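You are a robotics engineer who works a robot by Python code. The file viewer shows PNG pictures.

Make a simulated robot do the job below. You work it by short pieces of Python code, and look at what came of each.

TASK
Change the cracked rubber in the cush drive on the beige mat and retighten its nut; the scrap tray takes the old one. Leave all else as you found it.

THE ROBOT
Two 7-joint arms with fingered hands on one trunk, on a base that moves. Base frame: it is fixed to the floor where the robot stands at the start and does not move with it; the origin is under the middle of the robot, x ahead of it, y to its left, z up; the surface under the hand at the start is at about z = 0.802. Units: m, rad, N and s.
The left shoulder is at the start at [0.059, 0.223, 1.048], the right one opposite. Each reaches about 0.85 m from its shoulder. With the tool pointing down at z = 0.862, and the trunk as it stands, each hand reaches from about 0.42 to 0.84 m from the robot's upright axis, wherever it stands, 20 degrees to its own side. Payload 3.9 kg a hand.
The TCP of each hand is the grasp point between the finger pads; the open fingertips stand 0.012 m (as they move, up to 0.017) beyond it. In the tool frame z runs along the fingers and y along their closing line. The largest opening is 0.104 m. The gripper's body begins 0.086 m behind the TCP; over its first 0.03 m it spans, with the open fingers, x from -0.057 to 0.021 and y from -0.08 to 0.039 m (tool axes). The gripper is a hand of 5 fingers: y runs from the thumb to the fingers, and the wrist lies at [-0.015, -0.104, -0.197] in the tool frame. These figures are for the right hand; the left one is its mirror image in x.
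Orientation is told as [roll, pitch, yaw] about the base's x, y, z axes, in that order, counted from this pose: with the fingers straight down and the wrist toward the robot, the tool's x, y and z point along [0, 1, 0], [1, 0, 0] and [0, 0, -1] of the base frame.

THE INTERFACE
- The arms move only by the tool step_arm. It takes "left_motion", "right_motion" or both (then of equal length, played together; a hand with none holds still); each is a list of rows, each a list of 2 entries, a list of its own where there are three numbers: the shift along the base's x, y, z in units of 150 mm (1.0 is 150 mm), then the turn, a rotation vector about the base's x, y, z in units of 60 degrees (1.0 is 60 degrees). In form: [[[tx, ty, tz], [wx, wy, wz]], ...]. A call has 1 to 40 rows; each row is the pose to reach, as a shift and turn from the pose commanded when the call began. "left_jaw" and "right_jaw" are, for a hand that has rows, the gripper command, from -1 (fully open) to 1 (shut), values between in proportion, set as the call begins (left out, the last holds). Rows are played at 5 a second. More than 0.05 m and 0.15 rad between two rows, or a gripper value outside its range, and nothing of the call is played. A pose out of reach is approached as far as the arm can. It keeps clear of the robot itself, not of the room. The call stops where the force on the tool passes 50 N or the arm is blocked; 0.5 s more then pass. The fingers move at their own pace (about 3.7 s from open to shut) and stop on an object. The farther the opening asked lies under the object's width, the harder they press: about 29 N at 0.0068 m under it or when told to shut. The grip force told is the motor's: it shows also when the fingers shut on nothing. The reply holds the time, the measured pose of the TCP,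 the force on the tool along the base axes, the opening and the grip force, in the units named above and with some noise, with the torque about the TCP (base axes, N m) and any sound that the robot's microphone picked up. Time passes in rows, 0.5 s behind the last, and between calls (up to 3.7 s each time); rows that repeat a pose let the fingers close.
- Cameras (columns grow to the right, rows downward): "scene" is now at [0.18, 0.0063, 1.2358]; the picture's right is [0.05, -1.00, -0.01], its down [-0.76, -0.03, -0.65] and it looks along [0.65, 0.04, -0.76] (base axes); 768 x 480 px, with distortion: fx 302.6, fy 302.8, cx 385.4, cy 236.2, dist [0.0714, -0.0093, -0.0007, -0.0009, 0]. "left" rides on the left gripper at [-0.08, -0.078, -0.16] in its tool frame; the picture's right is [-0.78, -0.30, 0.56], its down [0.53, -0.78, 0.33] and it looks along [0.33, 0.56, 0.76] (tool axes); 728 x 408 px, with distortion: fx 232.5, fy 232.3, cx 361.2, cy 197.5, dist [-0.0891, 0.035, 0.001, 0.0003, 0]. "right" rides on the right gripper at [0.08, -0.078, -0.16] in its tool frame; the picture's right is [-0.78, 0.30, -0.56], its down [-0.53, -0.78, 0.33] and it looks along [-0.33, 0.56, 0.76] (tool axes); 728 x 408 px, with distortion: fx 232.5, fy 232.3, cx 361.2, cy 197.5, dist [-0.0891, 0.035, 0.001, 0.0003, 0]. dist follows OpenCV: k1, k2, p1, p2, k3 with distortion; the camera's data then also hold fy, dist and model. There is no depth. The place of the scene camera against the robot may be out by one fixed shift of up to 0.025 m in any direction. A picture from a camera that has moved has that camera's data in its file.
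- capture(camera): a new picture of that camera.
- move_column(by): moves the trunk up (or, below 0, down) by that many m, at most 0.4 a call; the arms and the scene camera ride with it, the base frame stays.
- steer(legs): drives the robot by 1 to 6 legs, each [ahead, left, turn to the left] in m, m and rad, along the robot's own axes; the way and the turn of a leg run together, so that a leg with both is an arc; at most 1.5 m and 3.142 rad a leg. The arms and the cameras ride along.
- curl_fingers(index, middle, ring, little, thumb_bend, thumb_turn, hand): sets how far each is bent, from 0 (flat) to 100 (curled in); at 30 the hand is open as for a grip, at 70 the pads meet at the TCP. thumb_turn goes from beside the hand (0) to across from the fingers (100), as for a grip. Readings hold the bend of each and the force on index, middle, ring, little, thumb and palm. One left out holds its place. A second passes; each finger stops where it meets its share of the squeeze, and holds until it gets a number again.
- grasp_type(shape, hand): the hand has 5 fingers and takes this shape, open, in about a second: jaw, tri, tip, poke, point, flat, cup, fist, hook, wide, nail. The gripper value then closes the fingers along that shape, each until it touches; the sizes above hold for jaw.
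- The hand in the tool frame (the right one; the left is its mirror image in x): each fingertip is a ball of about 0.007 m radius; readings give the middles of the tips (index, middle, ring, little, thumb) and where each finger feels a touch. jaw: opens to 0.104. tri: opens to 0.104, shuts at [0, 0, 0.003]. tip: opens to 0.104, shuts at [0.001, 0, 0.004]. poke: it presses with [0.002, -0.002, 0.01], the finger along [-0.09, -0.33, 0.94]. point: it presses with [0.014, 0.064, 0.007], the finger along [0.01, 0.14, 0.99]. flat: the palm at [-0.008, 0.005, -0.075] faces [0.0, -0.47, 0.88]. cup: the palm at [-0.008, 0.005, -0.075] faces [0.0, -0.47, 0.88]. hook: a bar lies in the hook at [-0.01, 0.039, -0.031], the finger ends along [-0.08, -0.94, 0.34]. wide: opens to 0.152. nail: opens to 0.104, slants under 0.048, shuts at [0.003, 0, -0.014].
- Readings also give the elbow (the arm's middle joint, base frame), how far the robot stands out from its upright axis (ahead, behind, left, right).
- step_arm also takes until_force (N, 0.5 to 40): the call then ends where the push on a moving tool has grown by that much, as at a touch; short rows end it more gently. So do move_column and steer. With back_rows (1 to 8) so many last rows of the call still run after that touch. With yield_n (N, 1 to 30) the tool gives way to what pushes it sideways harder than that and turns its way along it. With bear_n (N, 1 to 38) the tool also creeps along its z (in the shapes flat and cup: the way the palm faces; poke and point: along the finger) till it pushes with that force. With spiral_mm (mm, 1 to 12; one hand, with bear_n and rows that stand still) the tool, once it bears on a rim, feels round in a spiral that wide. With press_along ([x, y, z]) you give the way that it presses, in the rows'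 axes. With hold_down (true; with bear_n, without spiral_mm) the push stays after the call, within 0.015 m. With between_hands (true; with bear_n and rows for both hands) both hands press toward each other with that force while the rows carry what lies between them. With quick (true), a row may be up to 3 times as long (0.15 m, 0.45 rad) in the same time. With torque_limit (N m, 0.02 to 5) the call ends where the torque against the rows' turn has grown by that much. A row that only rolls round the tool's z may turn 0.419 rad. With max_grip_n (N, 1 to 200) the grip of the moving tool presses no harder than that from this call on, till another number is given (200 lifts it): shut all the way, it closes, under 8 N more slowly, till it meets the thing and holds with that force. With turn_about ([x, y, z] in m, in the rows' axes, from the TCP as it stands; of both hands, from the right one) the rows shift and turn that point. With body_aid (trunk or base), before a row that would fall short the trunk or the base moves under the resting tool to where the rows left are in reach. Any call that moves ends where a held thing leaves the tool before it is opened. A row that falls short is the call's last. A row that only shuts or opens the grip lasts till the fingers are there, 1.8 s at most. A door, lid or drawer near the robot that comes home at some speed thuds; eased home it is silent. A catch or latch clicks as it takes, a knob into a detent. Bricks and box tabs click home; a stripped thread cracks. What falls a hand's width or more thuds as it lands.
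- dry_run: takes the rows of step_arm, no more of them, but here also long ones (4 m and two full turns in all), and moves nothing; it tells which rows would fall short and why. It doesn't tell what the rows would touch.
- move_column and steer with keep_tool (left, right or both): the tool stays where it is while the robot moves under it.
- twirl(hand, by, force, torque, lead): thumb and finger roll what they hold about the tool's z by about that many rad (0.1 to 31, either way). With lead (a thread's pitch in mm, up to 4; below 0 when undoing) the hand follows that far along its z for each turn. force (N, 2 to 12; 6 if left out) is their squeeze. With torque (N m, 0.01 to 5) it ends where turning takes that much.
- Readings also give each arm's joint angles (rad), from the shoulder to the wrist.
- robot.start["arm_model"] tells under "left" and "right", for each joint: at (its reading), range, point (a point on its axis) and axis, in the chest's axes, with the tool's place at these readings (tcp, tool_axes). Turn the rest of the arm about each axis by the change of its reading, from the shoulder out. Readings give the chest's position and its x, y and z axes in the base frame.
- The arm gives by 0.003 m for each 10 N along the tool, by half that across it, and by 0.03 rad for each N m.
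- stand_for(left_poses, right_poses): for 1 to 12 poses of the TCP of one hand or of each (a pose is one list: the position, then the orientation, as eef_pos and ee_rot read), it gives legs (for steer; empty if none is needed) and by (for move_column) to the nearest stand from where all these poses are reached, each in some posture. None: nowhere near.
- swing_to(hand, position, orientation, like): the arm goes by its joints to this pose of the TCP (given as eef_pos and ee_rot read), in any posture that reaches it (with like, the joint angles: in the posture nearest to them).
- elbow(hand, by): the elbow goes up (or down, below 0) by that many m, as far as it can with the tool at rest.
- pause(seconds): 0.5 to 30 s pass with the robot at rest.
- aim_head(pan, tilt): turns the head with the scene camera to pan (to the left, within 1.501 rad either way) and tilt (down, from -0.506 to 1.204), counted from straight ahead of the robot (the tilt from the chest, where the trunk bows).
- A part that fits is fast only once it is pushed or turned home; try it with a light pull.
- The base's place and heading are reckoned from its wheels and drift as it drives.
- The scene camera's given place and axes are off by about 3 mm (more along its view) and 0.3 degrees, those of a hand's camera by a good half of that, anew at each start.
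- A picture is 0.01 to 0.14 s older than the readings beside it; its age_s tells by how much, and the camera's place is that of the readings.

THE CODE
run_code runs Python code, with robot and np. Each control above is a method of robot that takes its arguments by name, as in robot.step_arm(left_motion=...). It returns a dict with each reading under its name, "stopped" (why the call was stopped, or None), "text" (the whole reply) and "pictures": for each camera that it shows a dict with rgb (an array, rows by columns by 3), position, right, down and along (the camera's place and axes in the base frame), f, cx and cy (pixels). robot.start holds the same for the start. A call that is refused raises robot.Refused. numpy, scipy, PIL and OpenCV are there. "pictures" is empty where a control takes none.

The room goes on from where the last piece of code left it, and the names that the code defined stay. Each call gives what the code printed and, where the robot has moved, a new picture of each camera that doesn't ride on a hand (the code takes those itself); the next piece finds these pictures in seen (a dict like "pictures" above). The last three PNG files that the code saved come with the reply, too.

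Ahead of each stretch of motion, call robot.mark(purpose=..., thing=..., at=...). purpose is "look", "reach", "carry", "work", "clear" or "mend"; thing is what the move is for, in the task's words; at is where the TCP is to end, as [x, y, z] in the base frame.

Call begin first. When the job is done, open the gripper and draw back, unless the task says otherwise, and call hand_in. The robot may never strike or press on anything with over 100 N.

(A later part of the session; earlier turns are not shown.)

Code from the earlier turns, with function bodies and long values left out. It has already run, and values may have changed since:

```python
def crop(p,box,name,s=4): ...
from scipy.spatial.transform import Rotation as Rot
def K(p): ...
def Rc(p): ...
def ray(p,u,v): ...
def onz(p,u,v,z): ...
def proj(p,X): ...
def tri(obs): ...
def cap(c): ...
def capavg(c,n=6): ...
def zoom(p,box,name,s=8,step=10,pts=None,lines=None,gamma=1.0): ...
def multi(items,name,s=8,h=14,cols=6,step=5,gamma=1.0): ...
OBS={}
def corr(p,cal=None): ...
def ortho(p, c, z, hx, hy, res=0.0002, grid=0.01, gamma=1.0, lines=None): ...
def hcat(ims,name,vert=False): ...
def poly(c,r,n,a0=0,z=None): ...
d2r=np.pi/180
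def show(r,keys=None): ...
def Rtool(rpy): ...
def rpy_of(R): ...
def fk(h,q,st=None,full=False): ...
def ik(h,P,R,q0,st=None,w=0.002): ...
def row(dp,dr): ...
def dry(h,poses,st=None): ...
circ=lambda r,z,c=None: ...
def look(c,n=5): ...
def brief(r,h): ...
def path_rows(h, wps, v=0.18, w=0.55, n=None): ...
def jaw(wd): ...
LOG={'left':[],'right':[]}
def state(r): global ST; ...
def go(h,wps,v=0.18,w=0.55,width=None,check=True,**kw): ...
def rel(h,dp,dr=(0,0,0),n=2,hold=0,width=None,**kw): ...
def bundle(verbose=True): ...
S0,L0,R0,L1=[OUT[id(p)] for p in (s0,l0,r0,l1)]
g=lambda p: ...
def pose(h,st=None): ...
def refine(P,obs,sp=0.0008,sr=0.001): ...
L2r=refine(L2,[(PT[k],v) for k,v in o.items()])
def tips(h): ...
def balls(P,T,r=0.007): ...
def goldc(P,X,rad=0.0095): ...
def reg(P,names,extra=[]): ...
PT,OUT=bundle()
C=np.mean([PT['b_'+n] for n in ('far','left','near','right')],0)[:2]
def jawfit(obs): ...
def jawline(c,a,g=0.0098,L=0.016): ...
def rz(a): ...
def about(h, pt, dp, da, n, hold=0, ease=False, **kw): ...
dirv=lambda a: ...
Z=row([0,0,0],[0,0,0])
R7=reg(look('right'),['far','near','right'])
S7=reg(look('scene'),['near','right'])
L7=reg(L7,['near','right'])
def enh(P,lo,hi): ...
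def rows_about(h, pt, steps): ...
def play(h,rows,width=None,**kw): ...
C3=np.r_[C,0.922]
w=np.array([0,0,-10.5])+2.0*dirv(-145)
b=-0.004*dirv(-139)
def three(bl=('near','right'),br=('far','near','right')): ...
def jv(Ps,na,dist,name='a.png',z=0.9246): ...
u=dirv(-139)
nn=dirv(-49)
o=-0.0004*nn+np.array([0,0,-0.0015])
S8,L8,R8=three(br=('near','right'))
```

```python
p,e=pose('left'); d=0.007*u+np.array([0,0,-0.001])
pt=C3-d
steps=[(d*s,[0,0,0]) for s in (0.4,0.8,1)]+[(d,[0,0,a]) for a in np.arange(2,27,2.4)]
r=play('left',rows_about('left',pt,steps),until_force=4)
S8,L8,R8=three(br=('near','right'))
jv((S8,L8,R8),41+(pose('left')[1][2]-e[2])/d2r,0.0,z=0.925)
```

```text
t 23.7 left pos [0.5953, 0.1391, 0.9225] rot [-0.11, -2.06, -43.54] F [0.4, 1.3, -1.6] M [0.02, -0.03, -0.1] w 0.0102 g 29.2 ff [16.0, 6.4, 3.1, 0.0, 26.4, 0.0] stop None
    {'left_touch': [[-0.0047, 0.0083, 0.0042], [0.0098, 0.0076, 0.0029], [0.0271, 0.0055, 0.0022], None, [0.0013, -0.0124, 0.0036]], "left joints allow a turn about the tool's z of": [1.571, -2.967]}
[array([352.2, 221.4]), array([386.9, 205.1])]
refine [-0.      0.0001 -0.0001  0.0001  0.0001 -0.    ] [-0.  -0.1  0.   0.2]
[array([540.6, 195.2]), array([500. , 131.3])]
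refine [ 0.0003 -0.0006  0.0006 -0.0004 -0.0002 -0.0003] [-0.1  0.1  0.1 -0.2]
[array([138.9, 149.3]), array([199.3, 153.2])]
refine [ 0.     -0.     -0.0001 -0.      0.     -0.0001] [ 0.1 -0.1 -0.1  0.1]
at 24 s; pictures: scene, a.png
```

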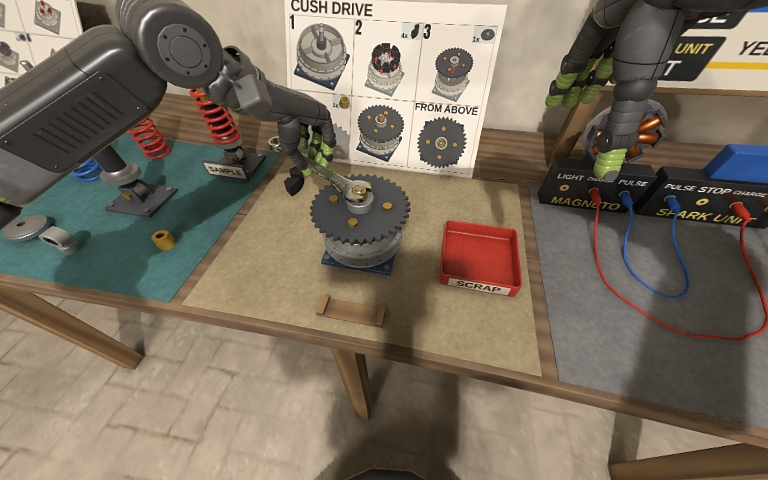

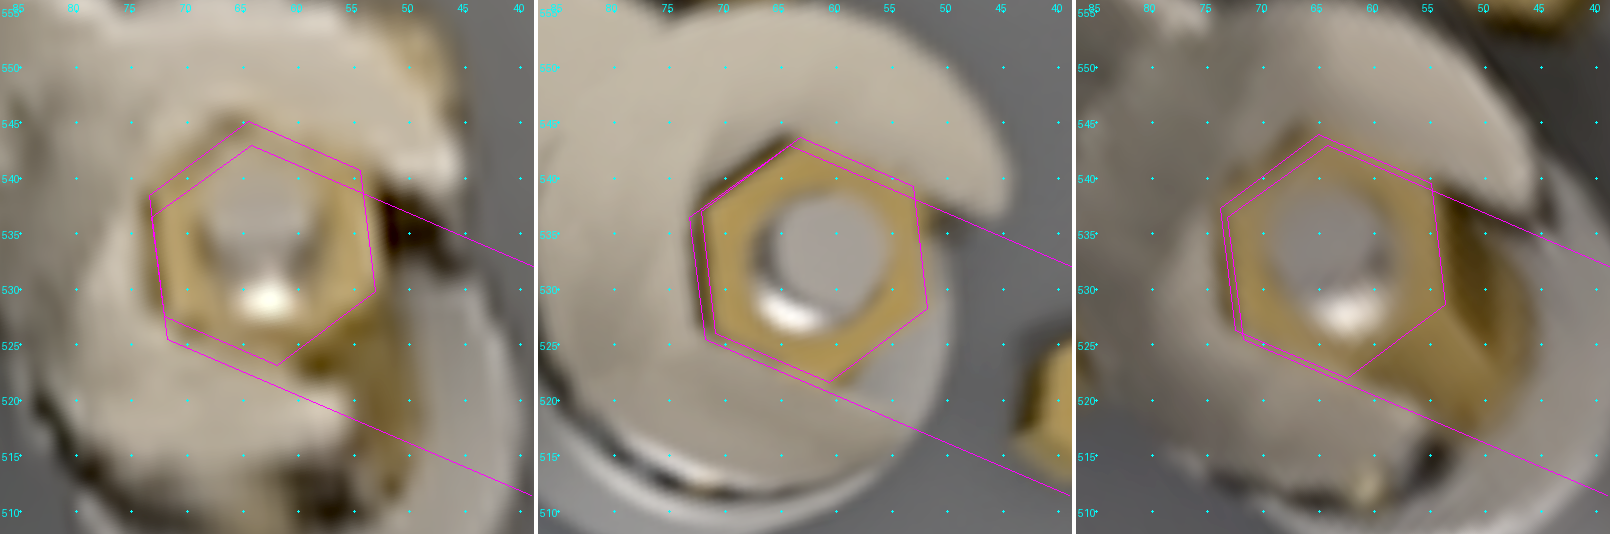

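```python
p,e=pose('left')
steps=[([0,0,0],[0,0,a]) for a in np.arange(2.5,51,2.5)]
r=play('left',rows_about('left',C3,steps),until_force=4)
NA=67+(pose('left')[1][2]-e[2])/d2r
S8,L8,R8=three(br=('near','right'))
jv((S8,L8,R8),NA,0.0,z=0.925)
```

```text
t 28.1 left pos [0.5136, 0.1606, 0.9243] rot [0.34, -2.12, 6.36] F [-0.9, -1.6, -2.6] M [0.03, -0.01, -0.09] w 0.0094 g 29.3 ff [15.7, 6.8, 3.6, 0.0, 26.8, 0.0] stop None
    {'left_touch': [[-0.0054, 0.0073, 0.0041], [0.0104, 0.0074, 0.0031], [0.0265, 0.0062, 0.0018], None, [0.0011, -0.0119, 0.0028]], "left joints allow a turn about the tool's z of": [3.84, -2.269]}
[array([352. , 221.1]), array([386.5, 205. ])]
refine [-0.0001  0.0001 -0.0001  0.0001  0.0001  0.    ] [-0.  -0.1  0.   0.1]
[array([498.5, 229.6]), array([542.3, 156. ])]
refine [ 0.0021  0.      0.0008 -0.     -0.0009 -0.0002] [-0.2 -0.2  0.1  0. ]
[array([138.5, 148.9]), array([198.9, 153. ])]
refine [ 0.0013 -0.      0.0004  0.0001 -0.001  -0.0004] [ 0.1 -0.1  0.  -0. ]
at 28 s; pictures: scene, a.png
```

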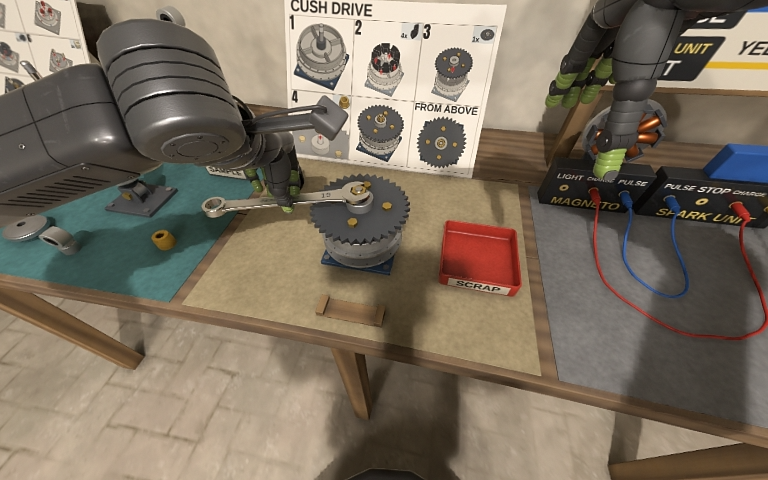

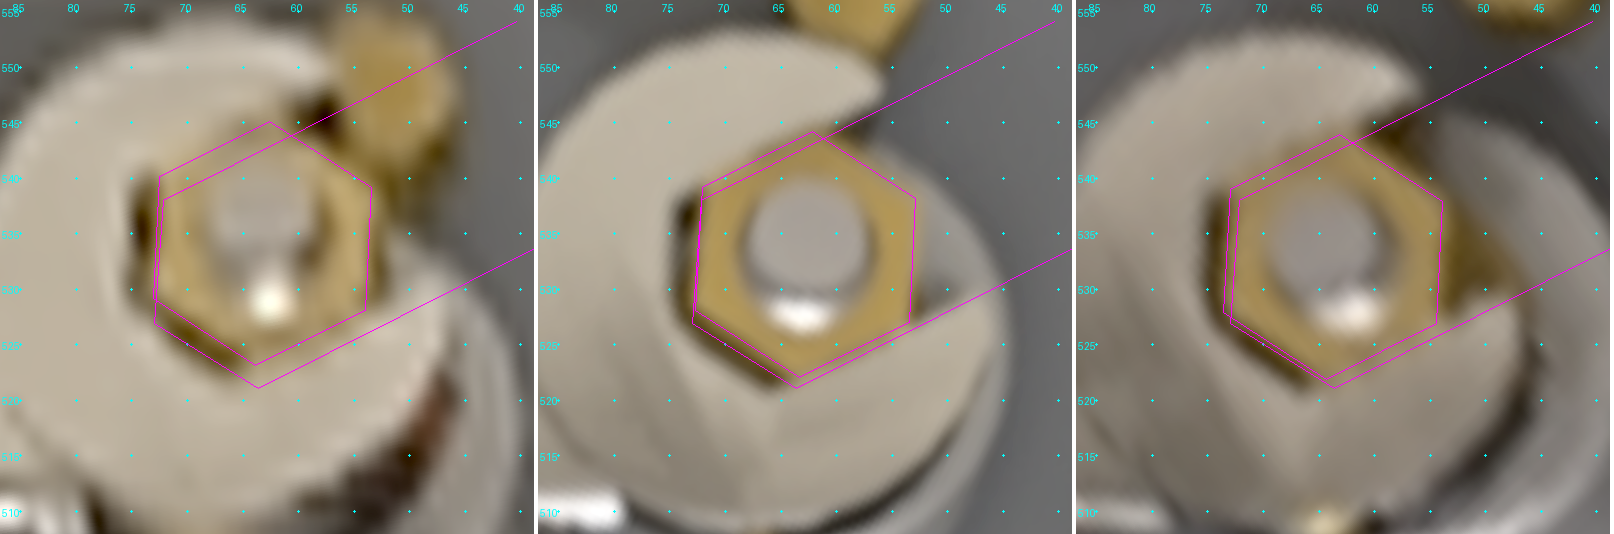

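```python
p,e=pose('left'); E=list(e/d2r); b=dirv(117)
robot.mark(purpose='carry',thing='spanner',at=[0.399,0.066,0.819])
r=go('left',[[*(p+0.012*b),*E],[*(p+0.024*b),*E],[*(p+0.034*b+[0,0,0.002]),*E],[0.43,0.15,0.94,0,-1.5,-6],[0.397,0.075,0.90,0,-1.2,-13.5],[0.3985,0.066,0.829,0,-1.2,-14]],v=0.10)
L9=look('left');R9=reg(look('right'),['far','near','right'])
pp=[PT[k]+[0,0,0.01] for k in ('jaw1','jaw2','jaw3','jaw4','nine')]
zoom(L9,(300,130,560,320),'a.png',4,gamma=0.7,pts=pp); zoom(R9,(0,150,250,310),'b.png',5,gamma=0.7,pts=pp)
```

```text
t 31.5 left pos [0.3976, 0.0667, 0.8267] rot [-0.17, -0.92, -14.04] F [-0.8, 0.2, -2.5] M [0.02, -0.01, -0.02] w 0.0094 g 29.3 ff [17.3, 7.7, 1.8, 0.0, 26.8, 0.1] stop None
    {'left_touch': [[-0.0062, 0.0092, 0.0041], [0.0119, 0.0068, 0.0032], [0.0269, 0.0054, 0.0016], None, [0.0017, -0.012, 0.0023]], "left joints allow a turn about the tool's z of": [4.363, -1.396]}
[array([198.3, 114.6]), array([138.6, 149. ]), array([198.8, 153. ])]
refine [ 0.0011 -0.0001  0.0004  0.0001 -0.0009 -0.0005] [ 0.1  0.1 -0.  -0.2  0.  -0.1]
at 32 s; pictures: scene, a.png, b.png
```

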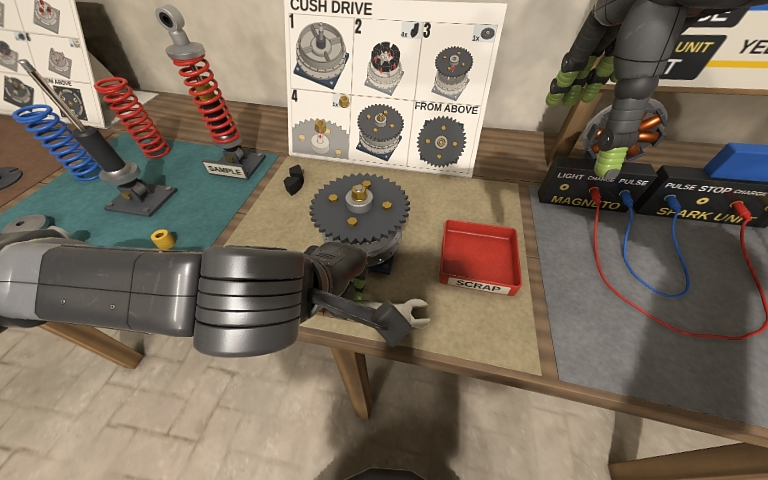

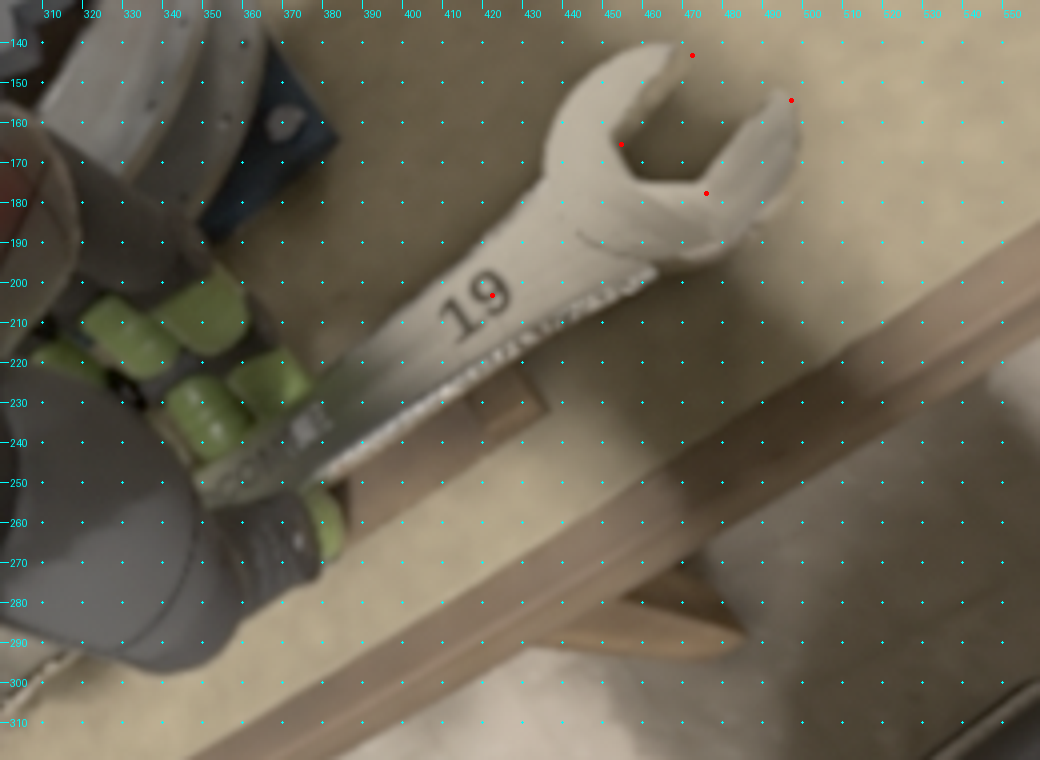

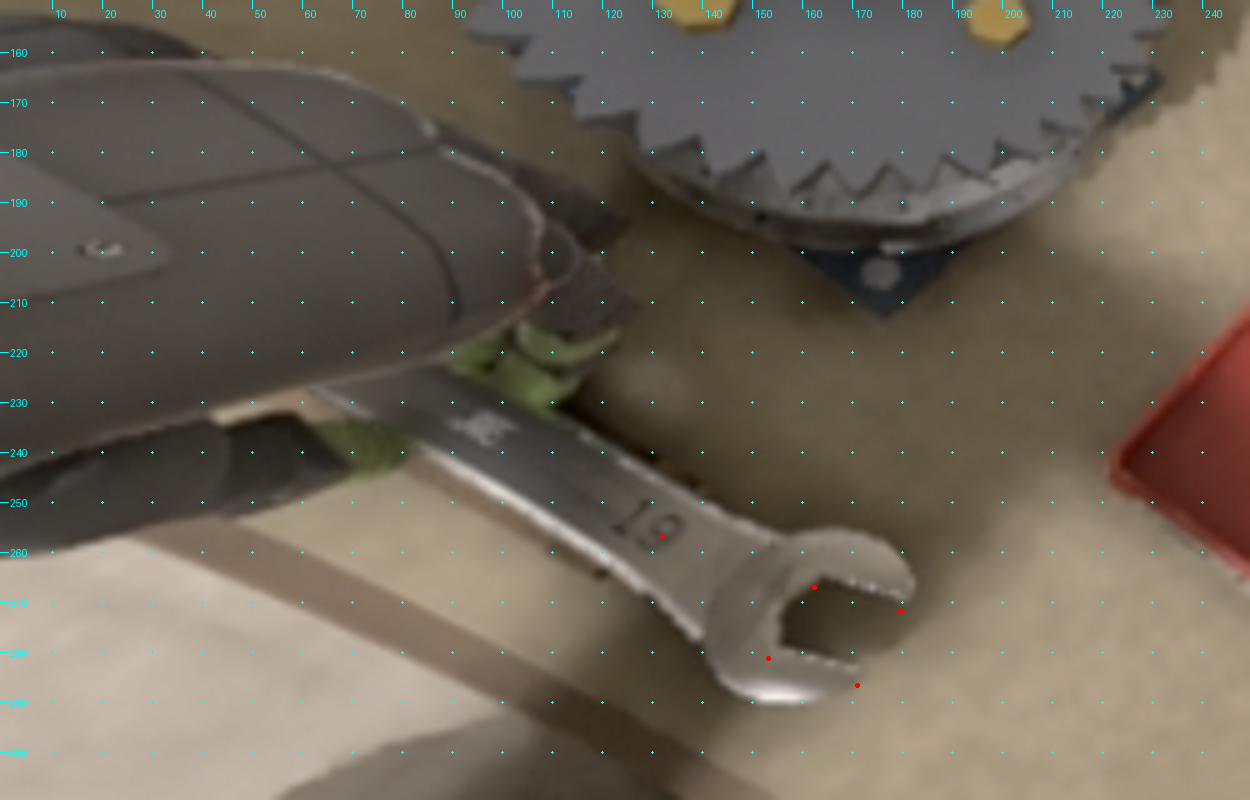

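```python
p,e=pose('left'); print(p)
r=rel('left',[-0.0007,0,0.8183-p[2]],[0,0,-1.2],n=5,until_force=3)
SP_PUT=pose('left')
robot.mark(purpose='clear',thing='spanner',at=[0.47,0.28,0.98])
r=play('left',[Z]*2,width=0.036)
Rr=reg(look('right'),['far','near','right']); Lr=look('left')
zoom(Rr,(0,150,250,310),'b.png',5,gamma=0.7,pts=[PT[k] for k in ('jaw1','jaw2','jaw3','jaw4','nine')])
```

```text
[0.39773174 0.06596986 0.82711224]
t 32.9 left pos [0.3971, 0.065, 0.8194] rot [-0.11, -1.03, -14.95] F [0.7, 0.4, -0.8] M [0.04, 0.01, -0.05] w 0.0094 g 28.8 ff [17.3, 7.8, 2.3, 0.0, 26.8, 0.0] stop None
    {'left_touch': [[-0.0047, 0.0092, 0.0034], [0.011, 0.0075, 0.0027], [0.0279, 0.0051, 0.0015], None, [0.0017, -0.0123, 0.003]], "left joints allow a turn about the tool's z of": [4.363, -1.396]}
t 34.7 left pos [0.397, 0.0648, 0.8194] rot [-0.11, -0.92, -14.9] F [0.0, 1.3, -0.9] M [-0.01, -0.04, 0.0] w 0.0355 g 0.1 ff [0.1, 0.1, 0.0, 0.1, 0.0, 0.0] stop None
    {'left_mean force': [0.12, -0.12, 0.07], 'right_mean force': [0.04, 0.05, -0.01], "left joints allow a turn about the tool's z of": [4.363, -1.396]}
[array([198.3, 114.5]), array([138.5, 148.9]), array([198.9, 152.9])]
refine [ 0.0012 -0.0001  0.0004  0.0001 -0.0009 -0.0006] [ 0.1  0.1  0.  -0.2 -0.  -0.1]
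at 35 s; pictures: scene, b.png
```

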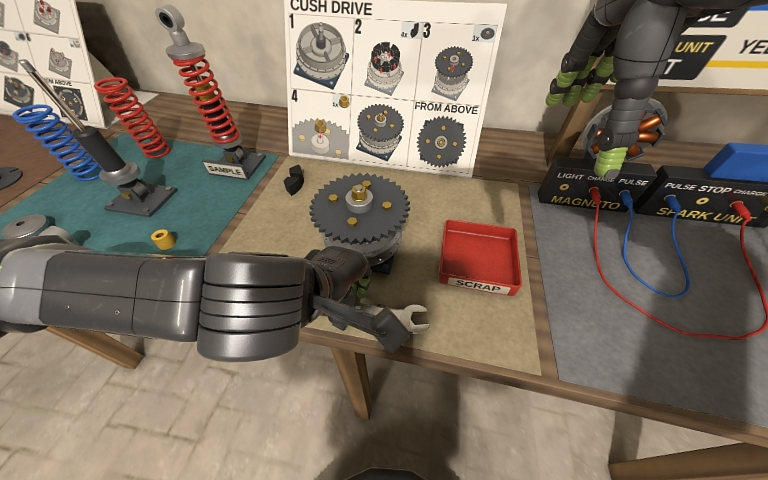

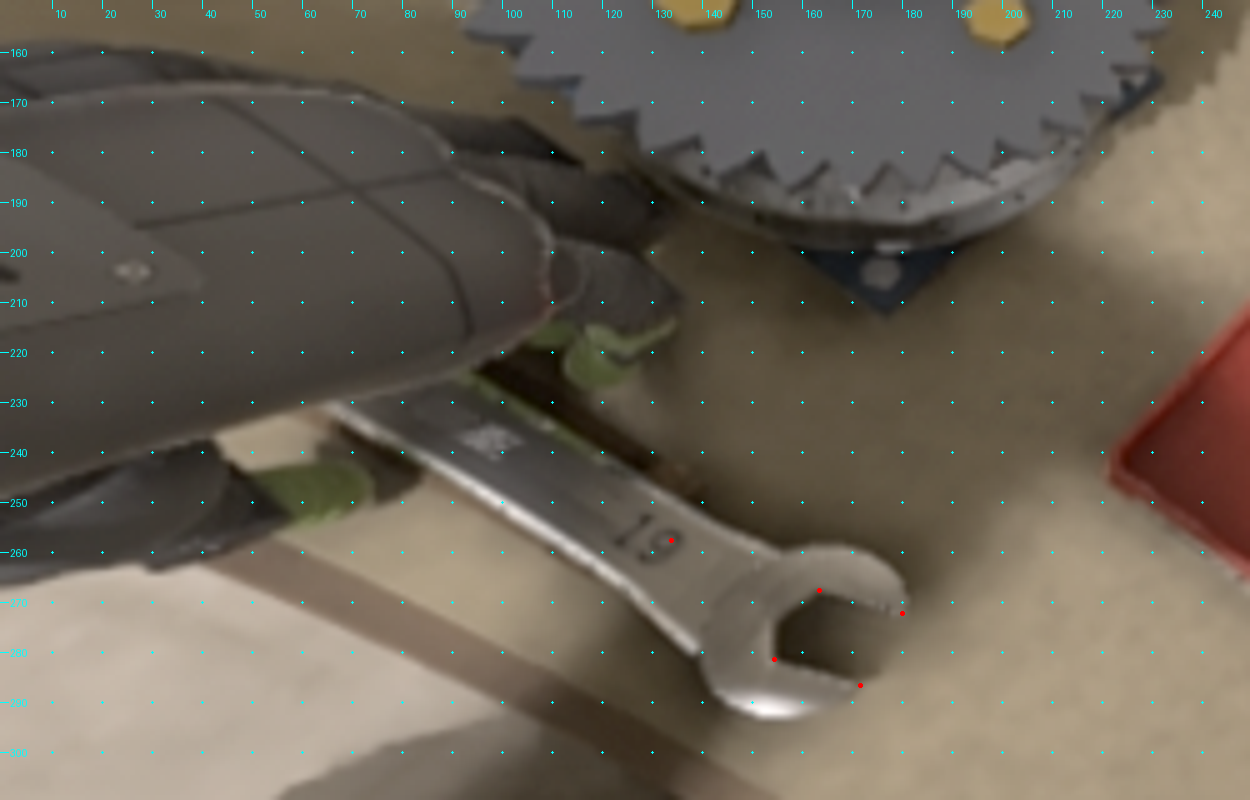

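```python
r=go('left',[[0.392,0.066,0.845,0,0,-15],[0.386,0.075,0.90,0,0,-14],[0.40,0.15,0.955,0,0,-12],[0.47,0.28,0.98,0,0,-10]],v=0.18)
robot.mark(purpose='reach',thing='nut',at=[*C,0.9255])
r=robot.grasp_type(shape='tip',hand='right'); state(r)
r=go('right',[[0.515,0.015,1.0,0,0,22],[*C,0.955,0,0,27]],v=0.15,width=0.034)
print(r['right_fingertips'],r['right_joint angles'])
La=look('left');Ra=look('right')
crop(La,(0,0,728,408),'l.png',2);crop(Ra,(0,0,728,408),'r.png',2)
```

```text
t 38.0 left pos [0.4698, 0.2805, 0.9795] rot [0.0, -0.11, -10.08] F [0.1, 0.5, 0.0] M [0.0, 0.01, 0.02] w 0.0359 g 0.0 ff [0.0, 0.0, 0.0, 0.1, 0.0, 0.1] stop None
    {"left joints allow a turn about the tool's z of": [3.316, -2.618]}
t 42.0 right pos [0.5319, 0.0612, 0.9566] rot [0.11, -0.06, 27.04] F [0.7, -0.5, 0.3] M [0.03, 0.01, -0.02] w 0.0319 g 0.1 ff [0.1, 0.0, 0.0, 0.0, 0.0, 0.0] stop None
    {"right joints allow a turn about the tool's z of": [1.745, -0.524]}
[[-0.0009, 0.0247, 0.0038], [-0.0092, -0.0036, -0.047], [-0.0257, -0.0074, -0.055], [-0.0369, -0.0085, -0.062], [-0.0008, -0.0249, 0.0031]] [1.801, 0.253, -1.306, 1.653, -2.005, 1.445, -2.232]
at 42 s; pictures: scene, l.png, r.png
```

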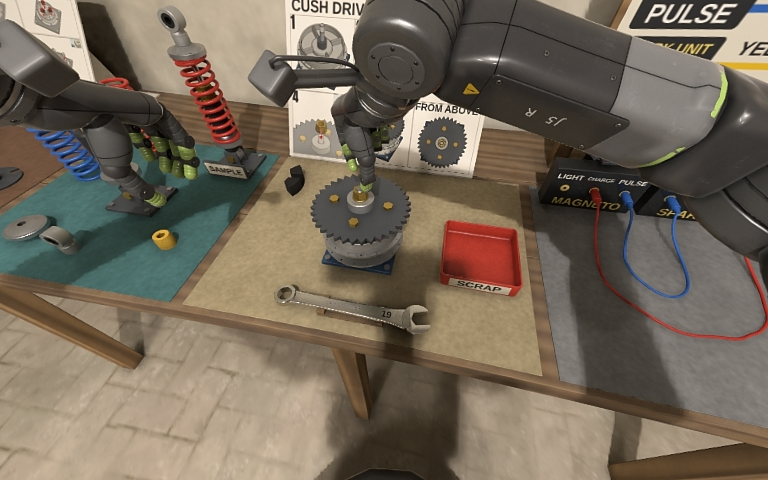

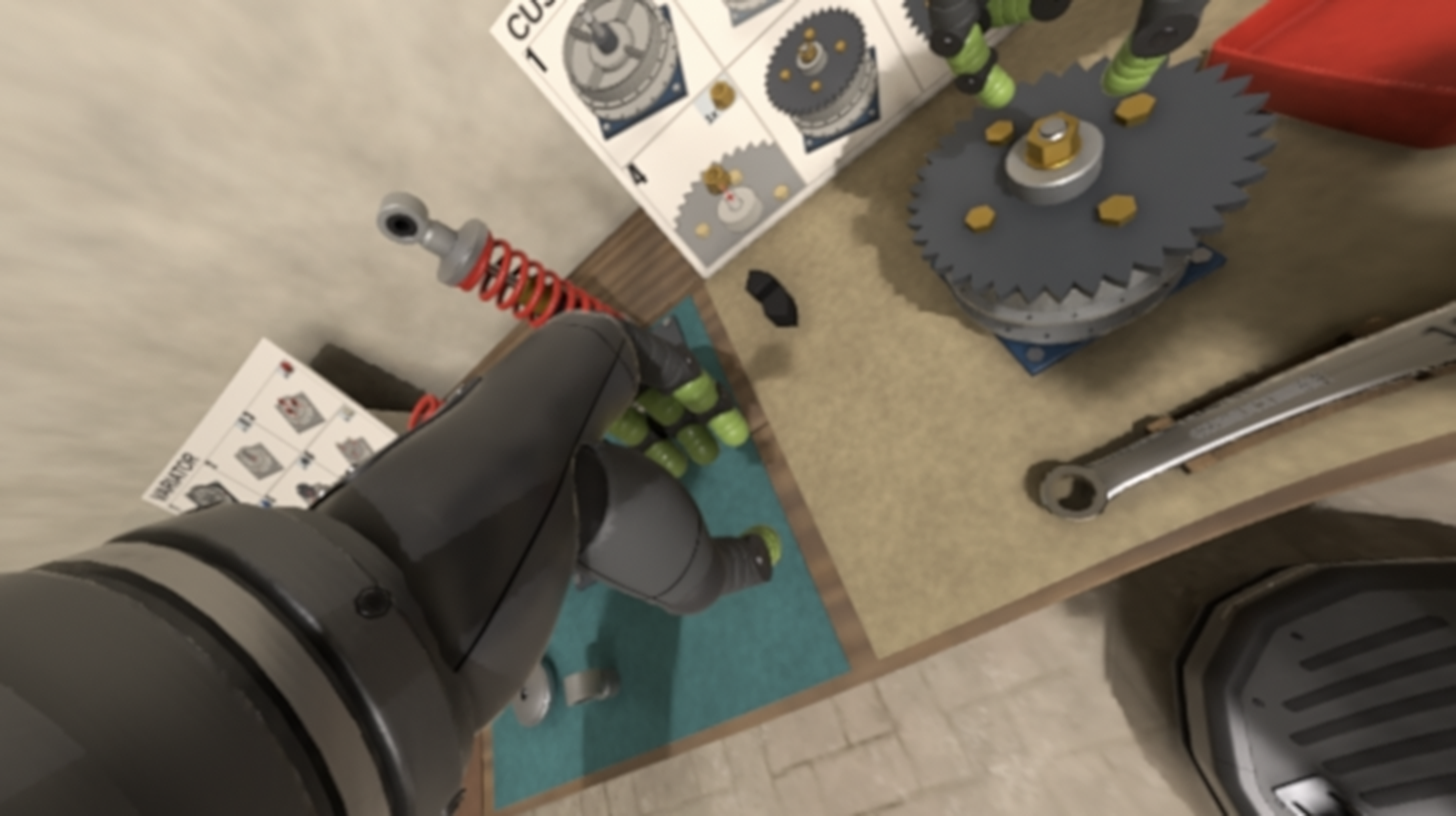

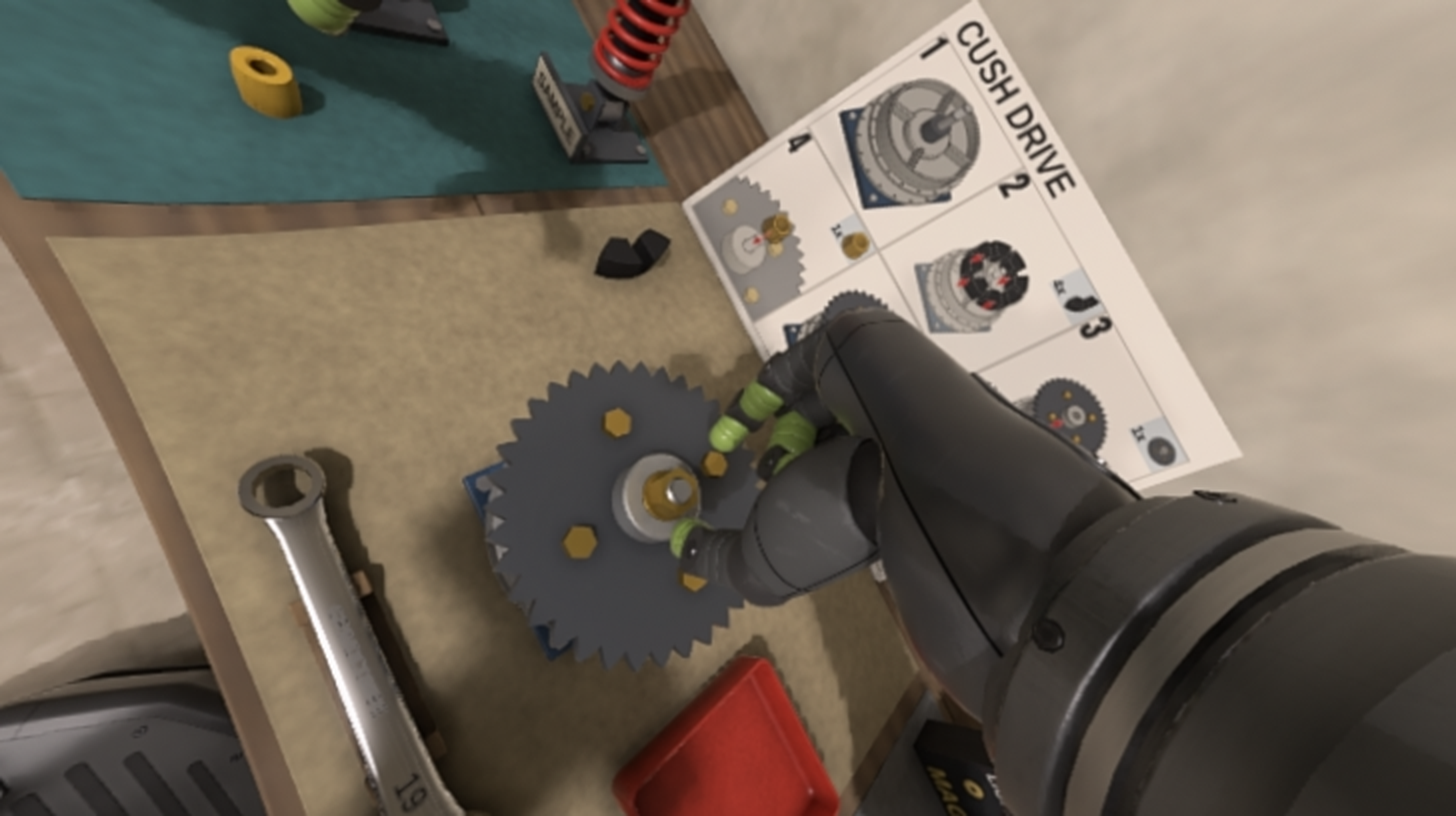

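```python
for P,ns in ((La,['left','near','right']),(Ra,['left','near','far'])):
    for n in ns: OBS['b_'+n].append((P['raw'],*goldc(P,PT['b_'+n])))
def cornerv(P,X): return (P,*proj(P,X)[0])
multi([cornerv(Ra,PT[k]) for k in ('m_FL','m_t1','postL','bush','b_stud','m_t2')]+[cornerv(La,PT[k]) for k in ('m_FL','m_t1','postL','plL','b_stud','m_t2')],'a.png',9,14,6)
T=tips('right')[[0,4]]; print(T.round(4),T.mean(0))
hcat([zoom(La,(470,10,600,120),'/tmp/1.jpg',6,10,lines=balls(La,T),pts=[PT['b_stud']]),zoom(Ra,(290,195,390,305),'/tmp/1.jpg',7,10,lines=balls(Ra,T),pts=[PT['b_stud']])],'b.png')
```

```text
[[0.5546 0.0715 0.9524]
 [0.5103 0.049  0.953 ]] [0.53244297 0.06027168 0.95270681]
at 42 s; pictures: a.png, b.png
```

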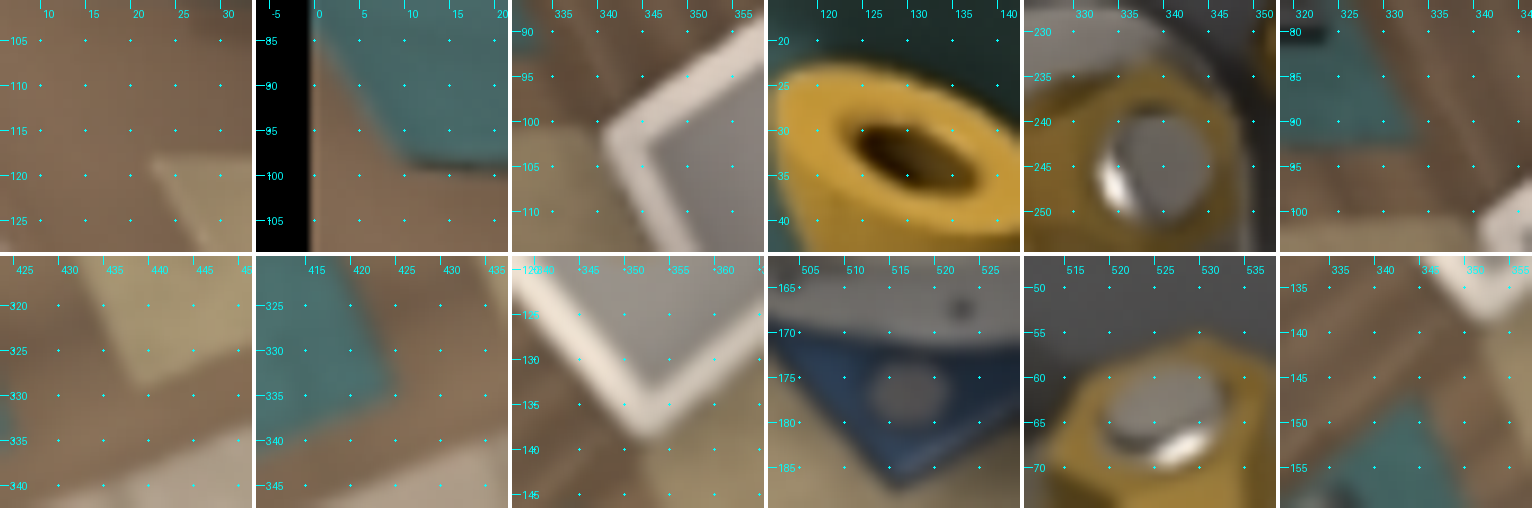

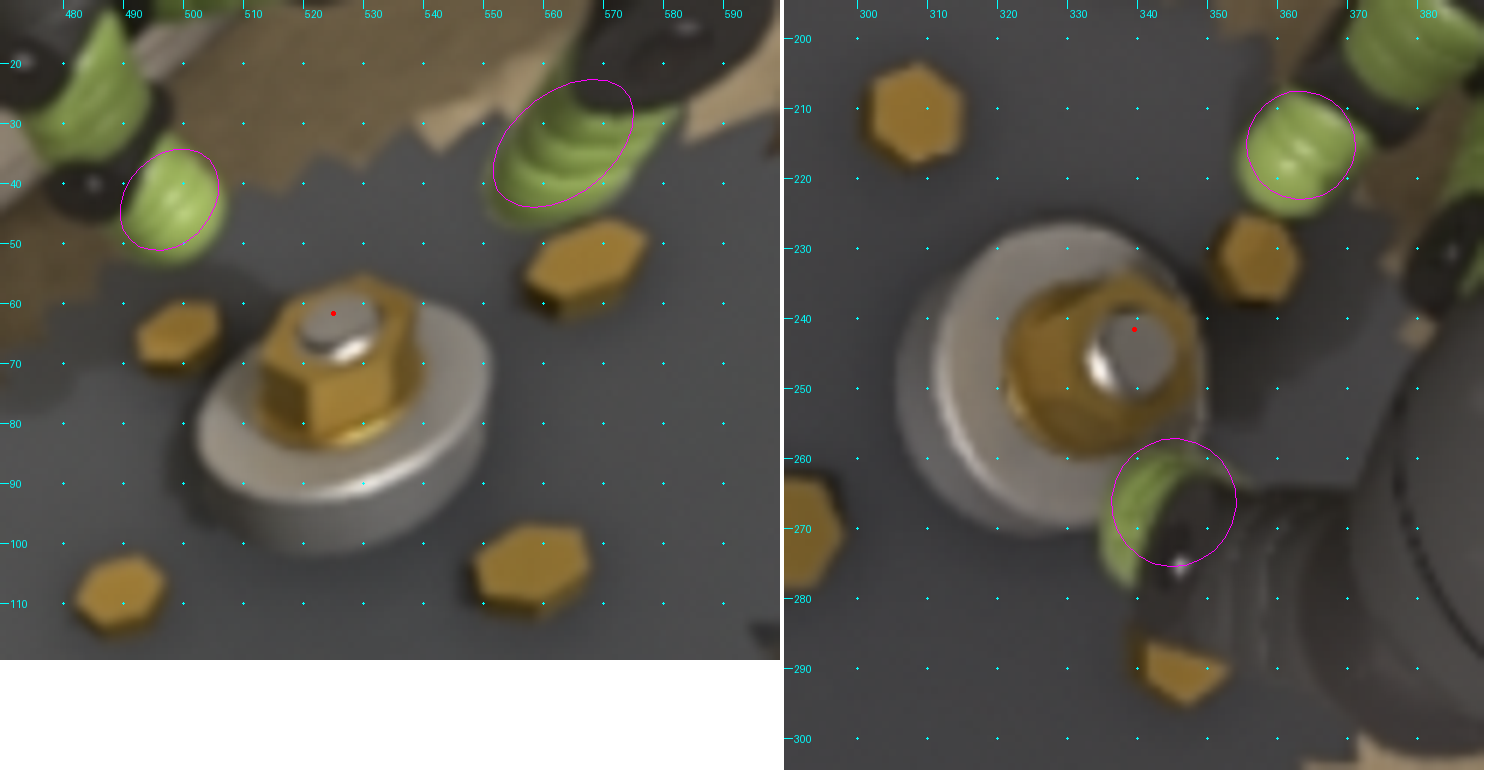

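```python
ra,la=Ra['raw'],La['raw']
for n,uv in dict(m_FL=(21.8,117.8),m_t1=(10.7,98.7),postL=(345.3,102.4),bush=(130,32.3),b_stud=(339.9,244.8),m_t2=(333.8,93)).items(): OBS[n].append((ra,*uv))
for n,uv in dict(m_FL=(438.8,329.5),m_t1=(425.4,335.2),postL=(352.7,133.5),plL=(517.3,176.6),b_stud=(526,62)).items(): OBS[n].append((la,*uv))
PT,OUT=bundle()
La,Ra=OUT[id(la)],OUT[id(ra)]
C=np.mean([PT['b_'+n] for n in ('far','left','near','right')],0)[:2]; print(C)
ti=tri([(La,498.2,44.5),(Ra,362.3,217.3)]);tt=tri([(La,562,36.5),(Ra,344,268.5)]); print(ti,tt,(ti[0]+tt[0])/2)
hcat([zoom(La,(470,10,600,120),'/tmp/1.jpg',6,10,lines=balls(La,T),pts=[PT['b_stud']]),zoom(Ra,(290,195,390,305),'/tmp/1.jpg',7,10,lines=balls(Ra,T),pts=[PT['b_stud']])],'b.png')
print(np.mean(LOG['left'],0).round(4),np.std(LOG['left'],0).round(4),np.mean(LOG['right'],0).round(4))
```

```text
scene [ 0.006  -0.0037 -0.0106 -0.0025  0.0002 -0.0012]
left [-0.0019  0.      0.0021 -0.0013  0.0013 -0.0014]
right [ 0.0003  0.0017 -0.001   0.003  -0.0016 -0.0061]
zt 0.8024267402163167 cost 42.49546798686511 259
[[ 0.     -0.0001 -0.     -0.0001  0.0001 -0.    ]
 [ 0.0001 -0.0006 -0.0004 -0.0006 -0.0001 -0.    ]
 [-0.0004 -0.0009 -0.     -0.0003 -0.0001  0.0002]
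 [-0.0004  0.     -0.0002 -0.      0.0004  0.0002]
 [ 0.0002  0.001   0.0003  0.0005 -0.0001 -0.    ]
 [-0.0003  0.0006  0.0002  0.0004 -0.      0.0001]
 [ 0.0005  0.     -0.0002  0.0004  0.      0.    ]
 [ 0.0002 -0.0001  0.0004 -0.0002 -0.0001 -0.    ]
 [ 0.      0.0001 -0.      0.0001  0.      0.    ]]
b_far [0.5749 0.0559 0.9029] [[-0.1, -0.0], [-0.2, -0.2], [0.0, 0.1], [-0.1, -0.0], [-0.0, 0.3]]
b_left [0.5385 0.1048 0.903 ] [[0.0, -0.1], [-0.1, -0.1], [-0.2, 0.3], [-0.2, 0.0], [-0.2, 0.1], [0.2, -0.1], [-0.1, 0.2]]
b_near [0.4895 0.0688 0.9032] [[0.0, 0.1], [-0.0, 0.2], [0.0, 0.2], [-0.1, 0.0], [-0.0, -0.1], [0.0, 0.1], [0.0, -0.0], [-0.0, -0.2], [-0.1, -0.3]]
b_right [0.5255 0.0198 0.903 ] [[-0.1, 0.2], [-0.0, 0.2], [0.2, 0.1], [-0.3, -0.0], [-0.1, 0.0], [-0.0, 0.1], [-0.0, 0.0], [0.2, -0.2]]
b_stud [0.5321 0.0624 0.9298] [[-0.2, 0.2], [0.2, -0.0], [-0.0, -0.0], [0.3, -0.7], [0.2, -0.1], [0.2, -0.6], [-0.3, 0.3]]
m_FL [0.4005 0.325  0.8025] [[-0.5, 0.1], [0.2, -0.3], [0.1, 0.2], [-0.2, 0.2]]
m_t1 [0.4038 0.3445 0.8023] [[0.2, -0.1], [0.1, -0.0], [-0.1, -0.2], [0.0, -0.3]]
m_t2 [0.7873 0.2862 0.8024] [[0.2, 0.7], [-0.0, -0.2], [-0.1, -0.4]]
m_FR [ 0.3216 -0.1885  0.8024] [[-0.2, 0.0], [0.2, 0.1]]
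m_g [ 0.3178 -0.209   0.8025] [[0.2, 0.1], [-0.2, -0.4]]
m_BR [ 0.7068 -0.2479  0.8025] [[0.0, 0.3], [0.1, -0.2]]
postL [0.7875 0.2527 0.813 ] [[0.1, -0.2], [0.1, 0.2], [-0.0, -0.2], [0.2, 0.4], [-0.0, 0.4]]
postR [ 0.7218 -0.1531  0.806 ] [[-0.1, -0.7], [0.3, 0.1], [0.3, 0.2]]
bush [0.5129 0.4033 0.8277] [[-0.2, 0.0], [0.1, 0.0], [0.1, -0.0]]
plL [0.4891 0.1204 0.8151] [[-0.1, 0.1], [0.0, -0.2], [0.0, 0.1]]
plR [0.4733 0.0197 0.8152] [[-0.1, -0.3], [-0.1, -0.1], [0.3, 0.0]]
ring [0.412  0.1682 0.825 ] [[0.1, -0.2], [-0.0, 0.2]]
jaw1 [ 0.3908 -0.0241  0.8203] [[-0.8, 0.1], [-0.0, -0.1], [0.2, -0.2]]
jaw2 [ 0.3724 -0.0262  0.8207] [[0.1, 0.2], [0.0, 0.3], [-0.3, -0.1]]
jaw3 [ 0.3938 -0.0447  0.8202] [[0.1, -1.1], [-0.0, -0.1], [0.2, 0.2]]
jaw4 [ 0.3742 -0.0471  0.8201] [[0.2, -0.1], [0.1, 0.5], [-0.3, 0.1]]
nine [0.3881 0.0118 0.8179] [[0.3, 0.2], [0.0, 0.1], [-0.3, 0.0]]
blk [0.3886 0.1079 0.8146] [[0.7, -0.4], [-0.1, -0.6], [0.3, 0.9]]
[0.53210303 0.06234439]
(array([0.55292482, 0.07231492, 0.95307838]), [array([0., 0.]), array([ 0., -0.])]) (array([0.51006734, 0.04975424, 0.95247548]), [array([0.3, 0.1]), array([ 0.2, -0.3])]) [0.53149608 0.06103458 0.95277693]
[-0.0812 -0.0777 -0.1599 -0.6748 -0.6725 -2.5057] [0.001  0.0008 0.0006 0.002  0.0019 0.0013] [ 0.0809 -0.0775 -0.1599 -0.6744  0.6732  2.5069]
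at 42 s; pictures: b.png
```

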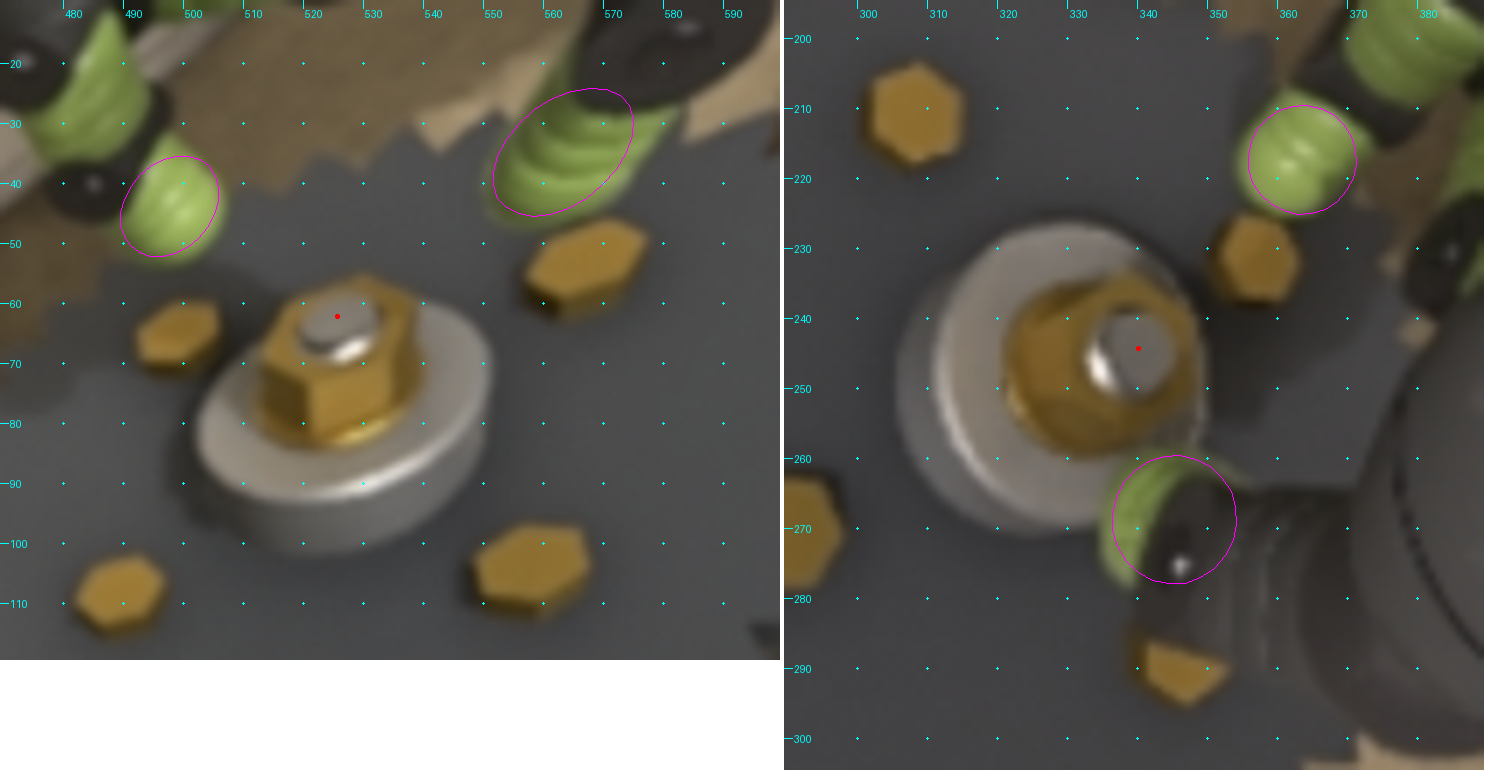

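```python
CAMT={'left':np.array([-0.081,-0.0776,-0.160]),'right':np.array([0.081,-0.0776,-0.160])}
p,e=pose('right'); t=p+[0.0002,0.0012,-0.0306]
r=go('right',[[*t,0,0,27]],v=0.05,width=0.028)
NUT0=pose('right')
robot.mark(purpose='work',thing='nut',at=list(t+[0,0,0.015]))
r=robot.twirl(hand='right',by=-6.28,lead=-1.75); brief(r,'right'); state(r)
def nutview(name='b.png'):
    La=reg(look('left'),['left','near']);Ra=reg(look('right'),['left','near'])
    hcat([zoom(La,(480,10,590,115),'/tmp/1.jpg',7,10,pts=[PT['b_stud']]),zoom(Ra,(305,190,415,295),'/tmp/1.jpg',7,10,pts=[PT['b_stud']])],name); return La,Ra
La,Ra=nutview()
```

```text
t 43.4 right pos [0.5325, 0.0624, 0.9242] rot [0.11, -0.06, 27.04] F [-0.4, 0.1, -0.9] M [-0.01, 0.0, 0.0] w 0.0276 g 0.0 ff [0.0, 0.1, 0.0, 0.0, 0.0, 0.1] stop None
    {"right joints allow a turn about the tool's z of": [1.92, -0.524]}
t 97.9 right pos [0.5332, 0.0625, 0.9247] rot [-0.06, 0.74, 26.47] F [0.2, 0.1, 0.6] M [-0.01, 0.01, 0.01] w 0.0219 g 0.1 ff [0.0, 0.0, 0.0, 0.1, 0.1, 0.0] stop None
    {'left_mean force': [0.02, 0.12, 0.04], 'right_mean force': [0.08, 0.32, 0.07], 'fingers rolled': -6.283, 'strokes': 6}
[array([489.6, 107.8]), array([558.6, 103.4])]
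refine [ 0.0004 -0.0004  0.0001 -0.0003 -0.0002  0.0001] [ 0.1  0.1 -0.1 -0.1]
[array([320.9, 202.4]), array([301.7, 269.3])]
refine [ 0.0011  0.0005 -0.0001  0.0002 -0.0004 -0.    ] [ 0.1  0.2 -0.  -0.2]
at 98 s; pictures: scene, b.png
```

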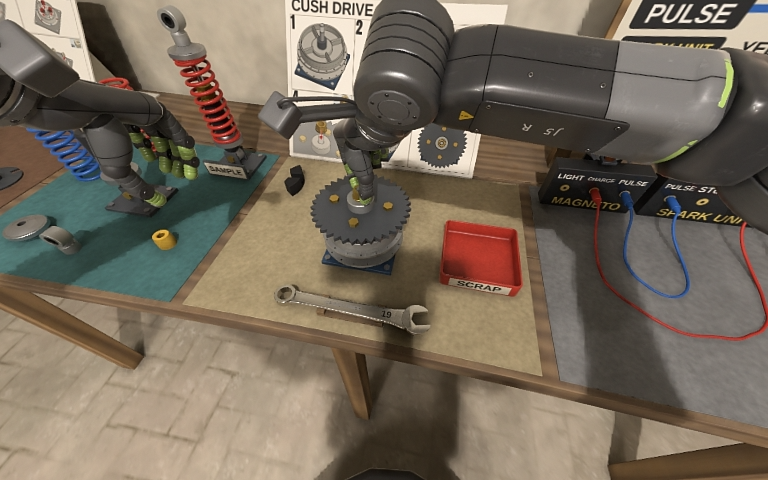

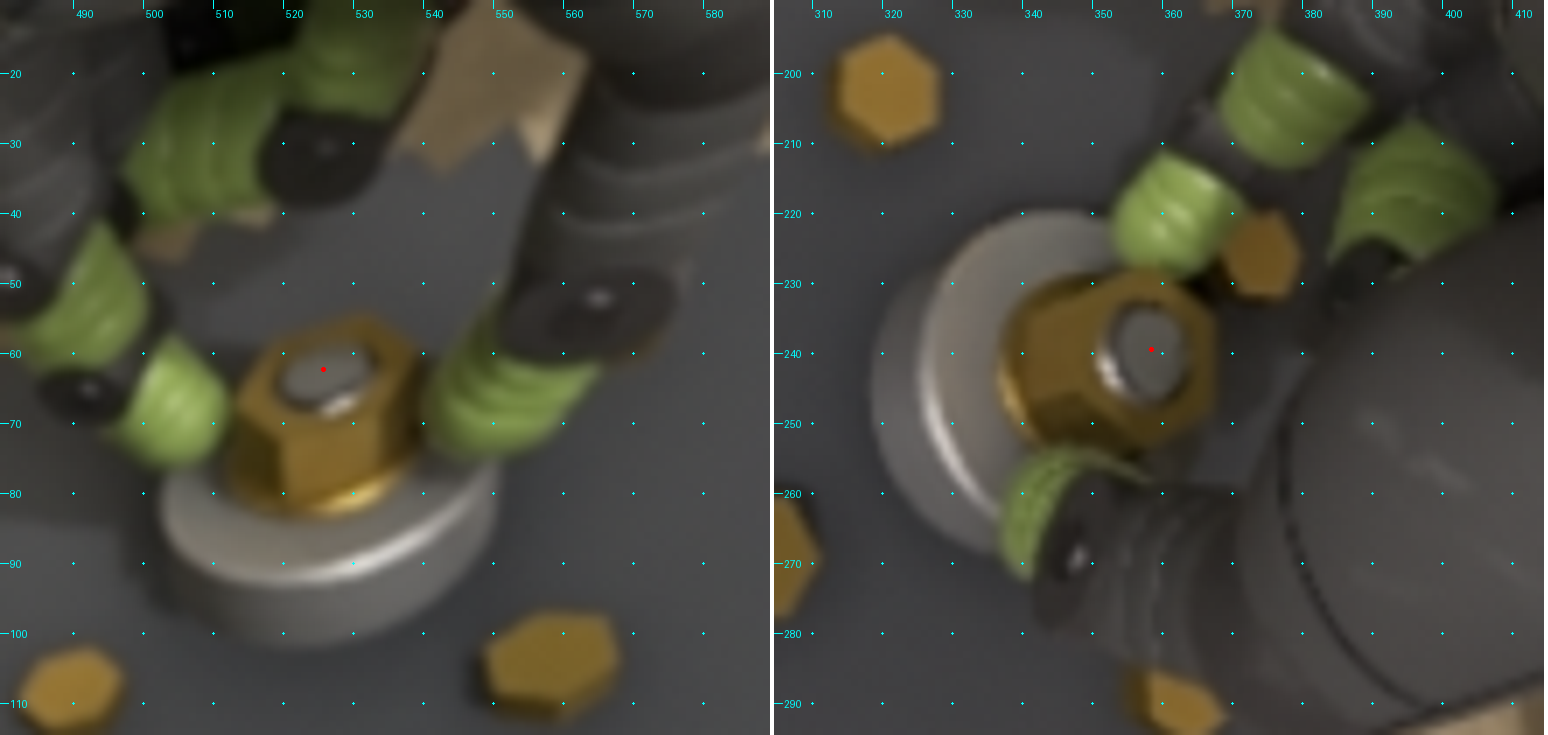

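```python
def nutlines(c,zt,a):
    top=poly([c[0],c[1],zt],0.01097,6,a*d2r); bot=poly([c[0],c[1],zt-0.0123],0.01097,6,a*d2r)
    return [top,poly([c[0],c[1],zt-0.0145],0.0123,36)]+[[top[i],bot[i]] for i in range(6)]
def nutcheck(Ps,zt,a,c=None,name='a.png',h=24,s=15):
    c=C if c is None else c; ims=[]
    for P in Ps:
        u,v=proj(P,[c[0],c[1],zt-0.007])[0]
        ims.append(zoom(P,(u-h,v-h,u+h,v+h),'/tmp/1.jpg',s,5,lines=nutlines(c,zt,a),gamma=0.75))
    hcat(ims,name)
nutcheck((La,Ra),0.9287,-6); nutcheck((OUT[id(la)],OUT[id(ra)]),0.9272,-3,name='b.png')
```

```text
at 98 s; pictures: a.png, b.png
```

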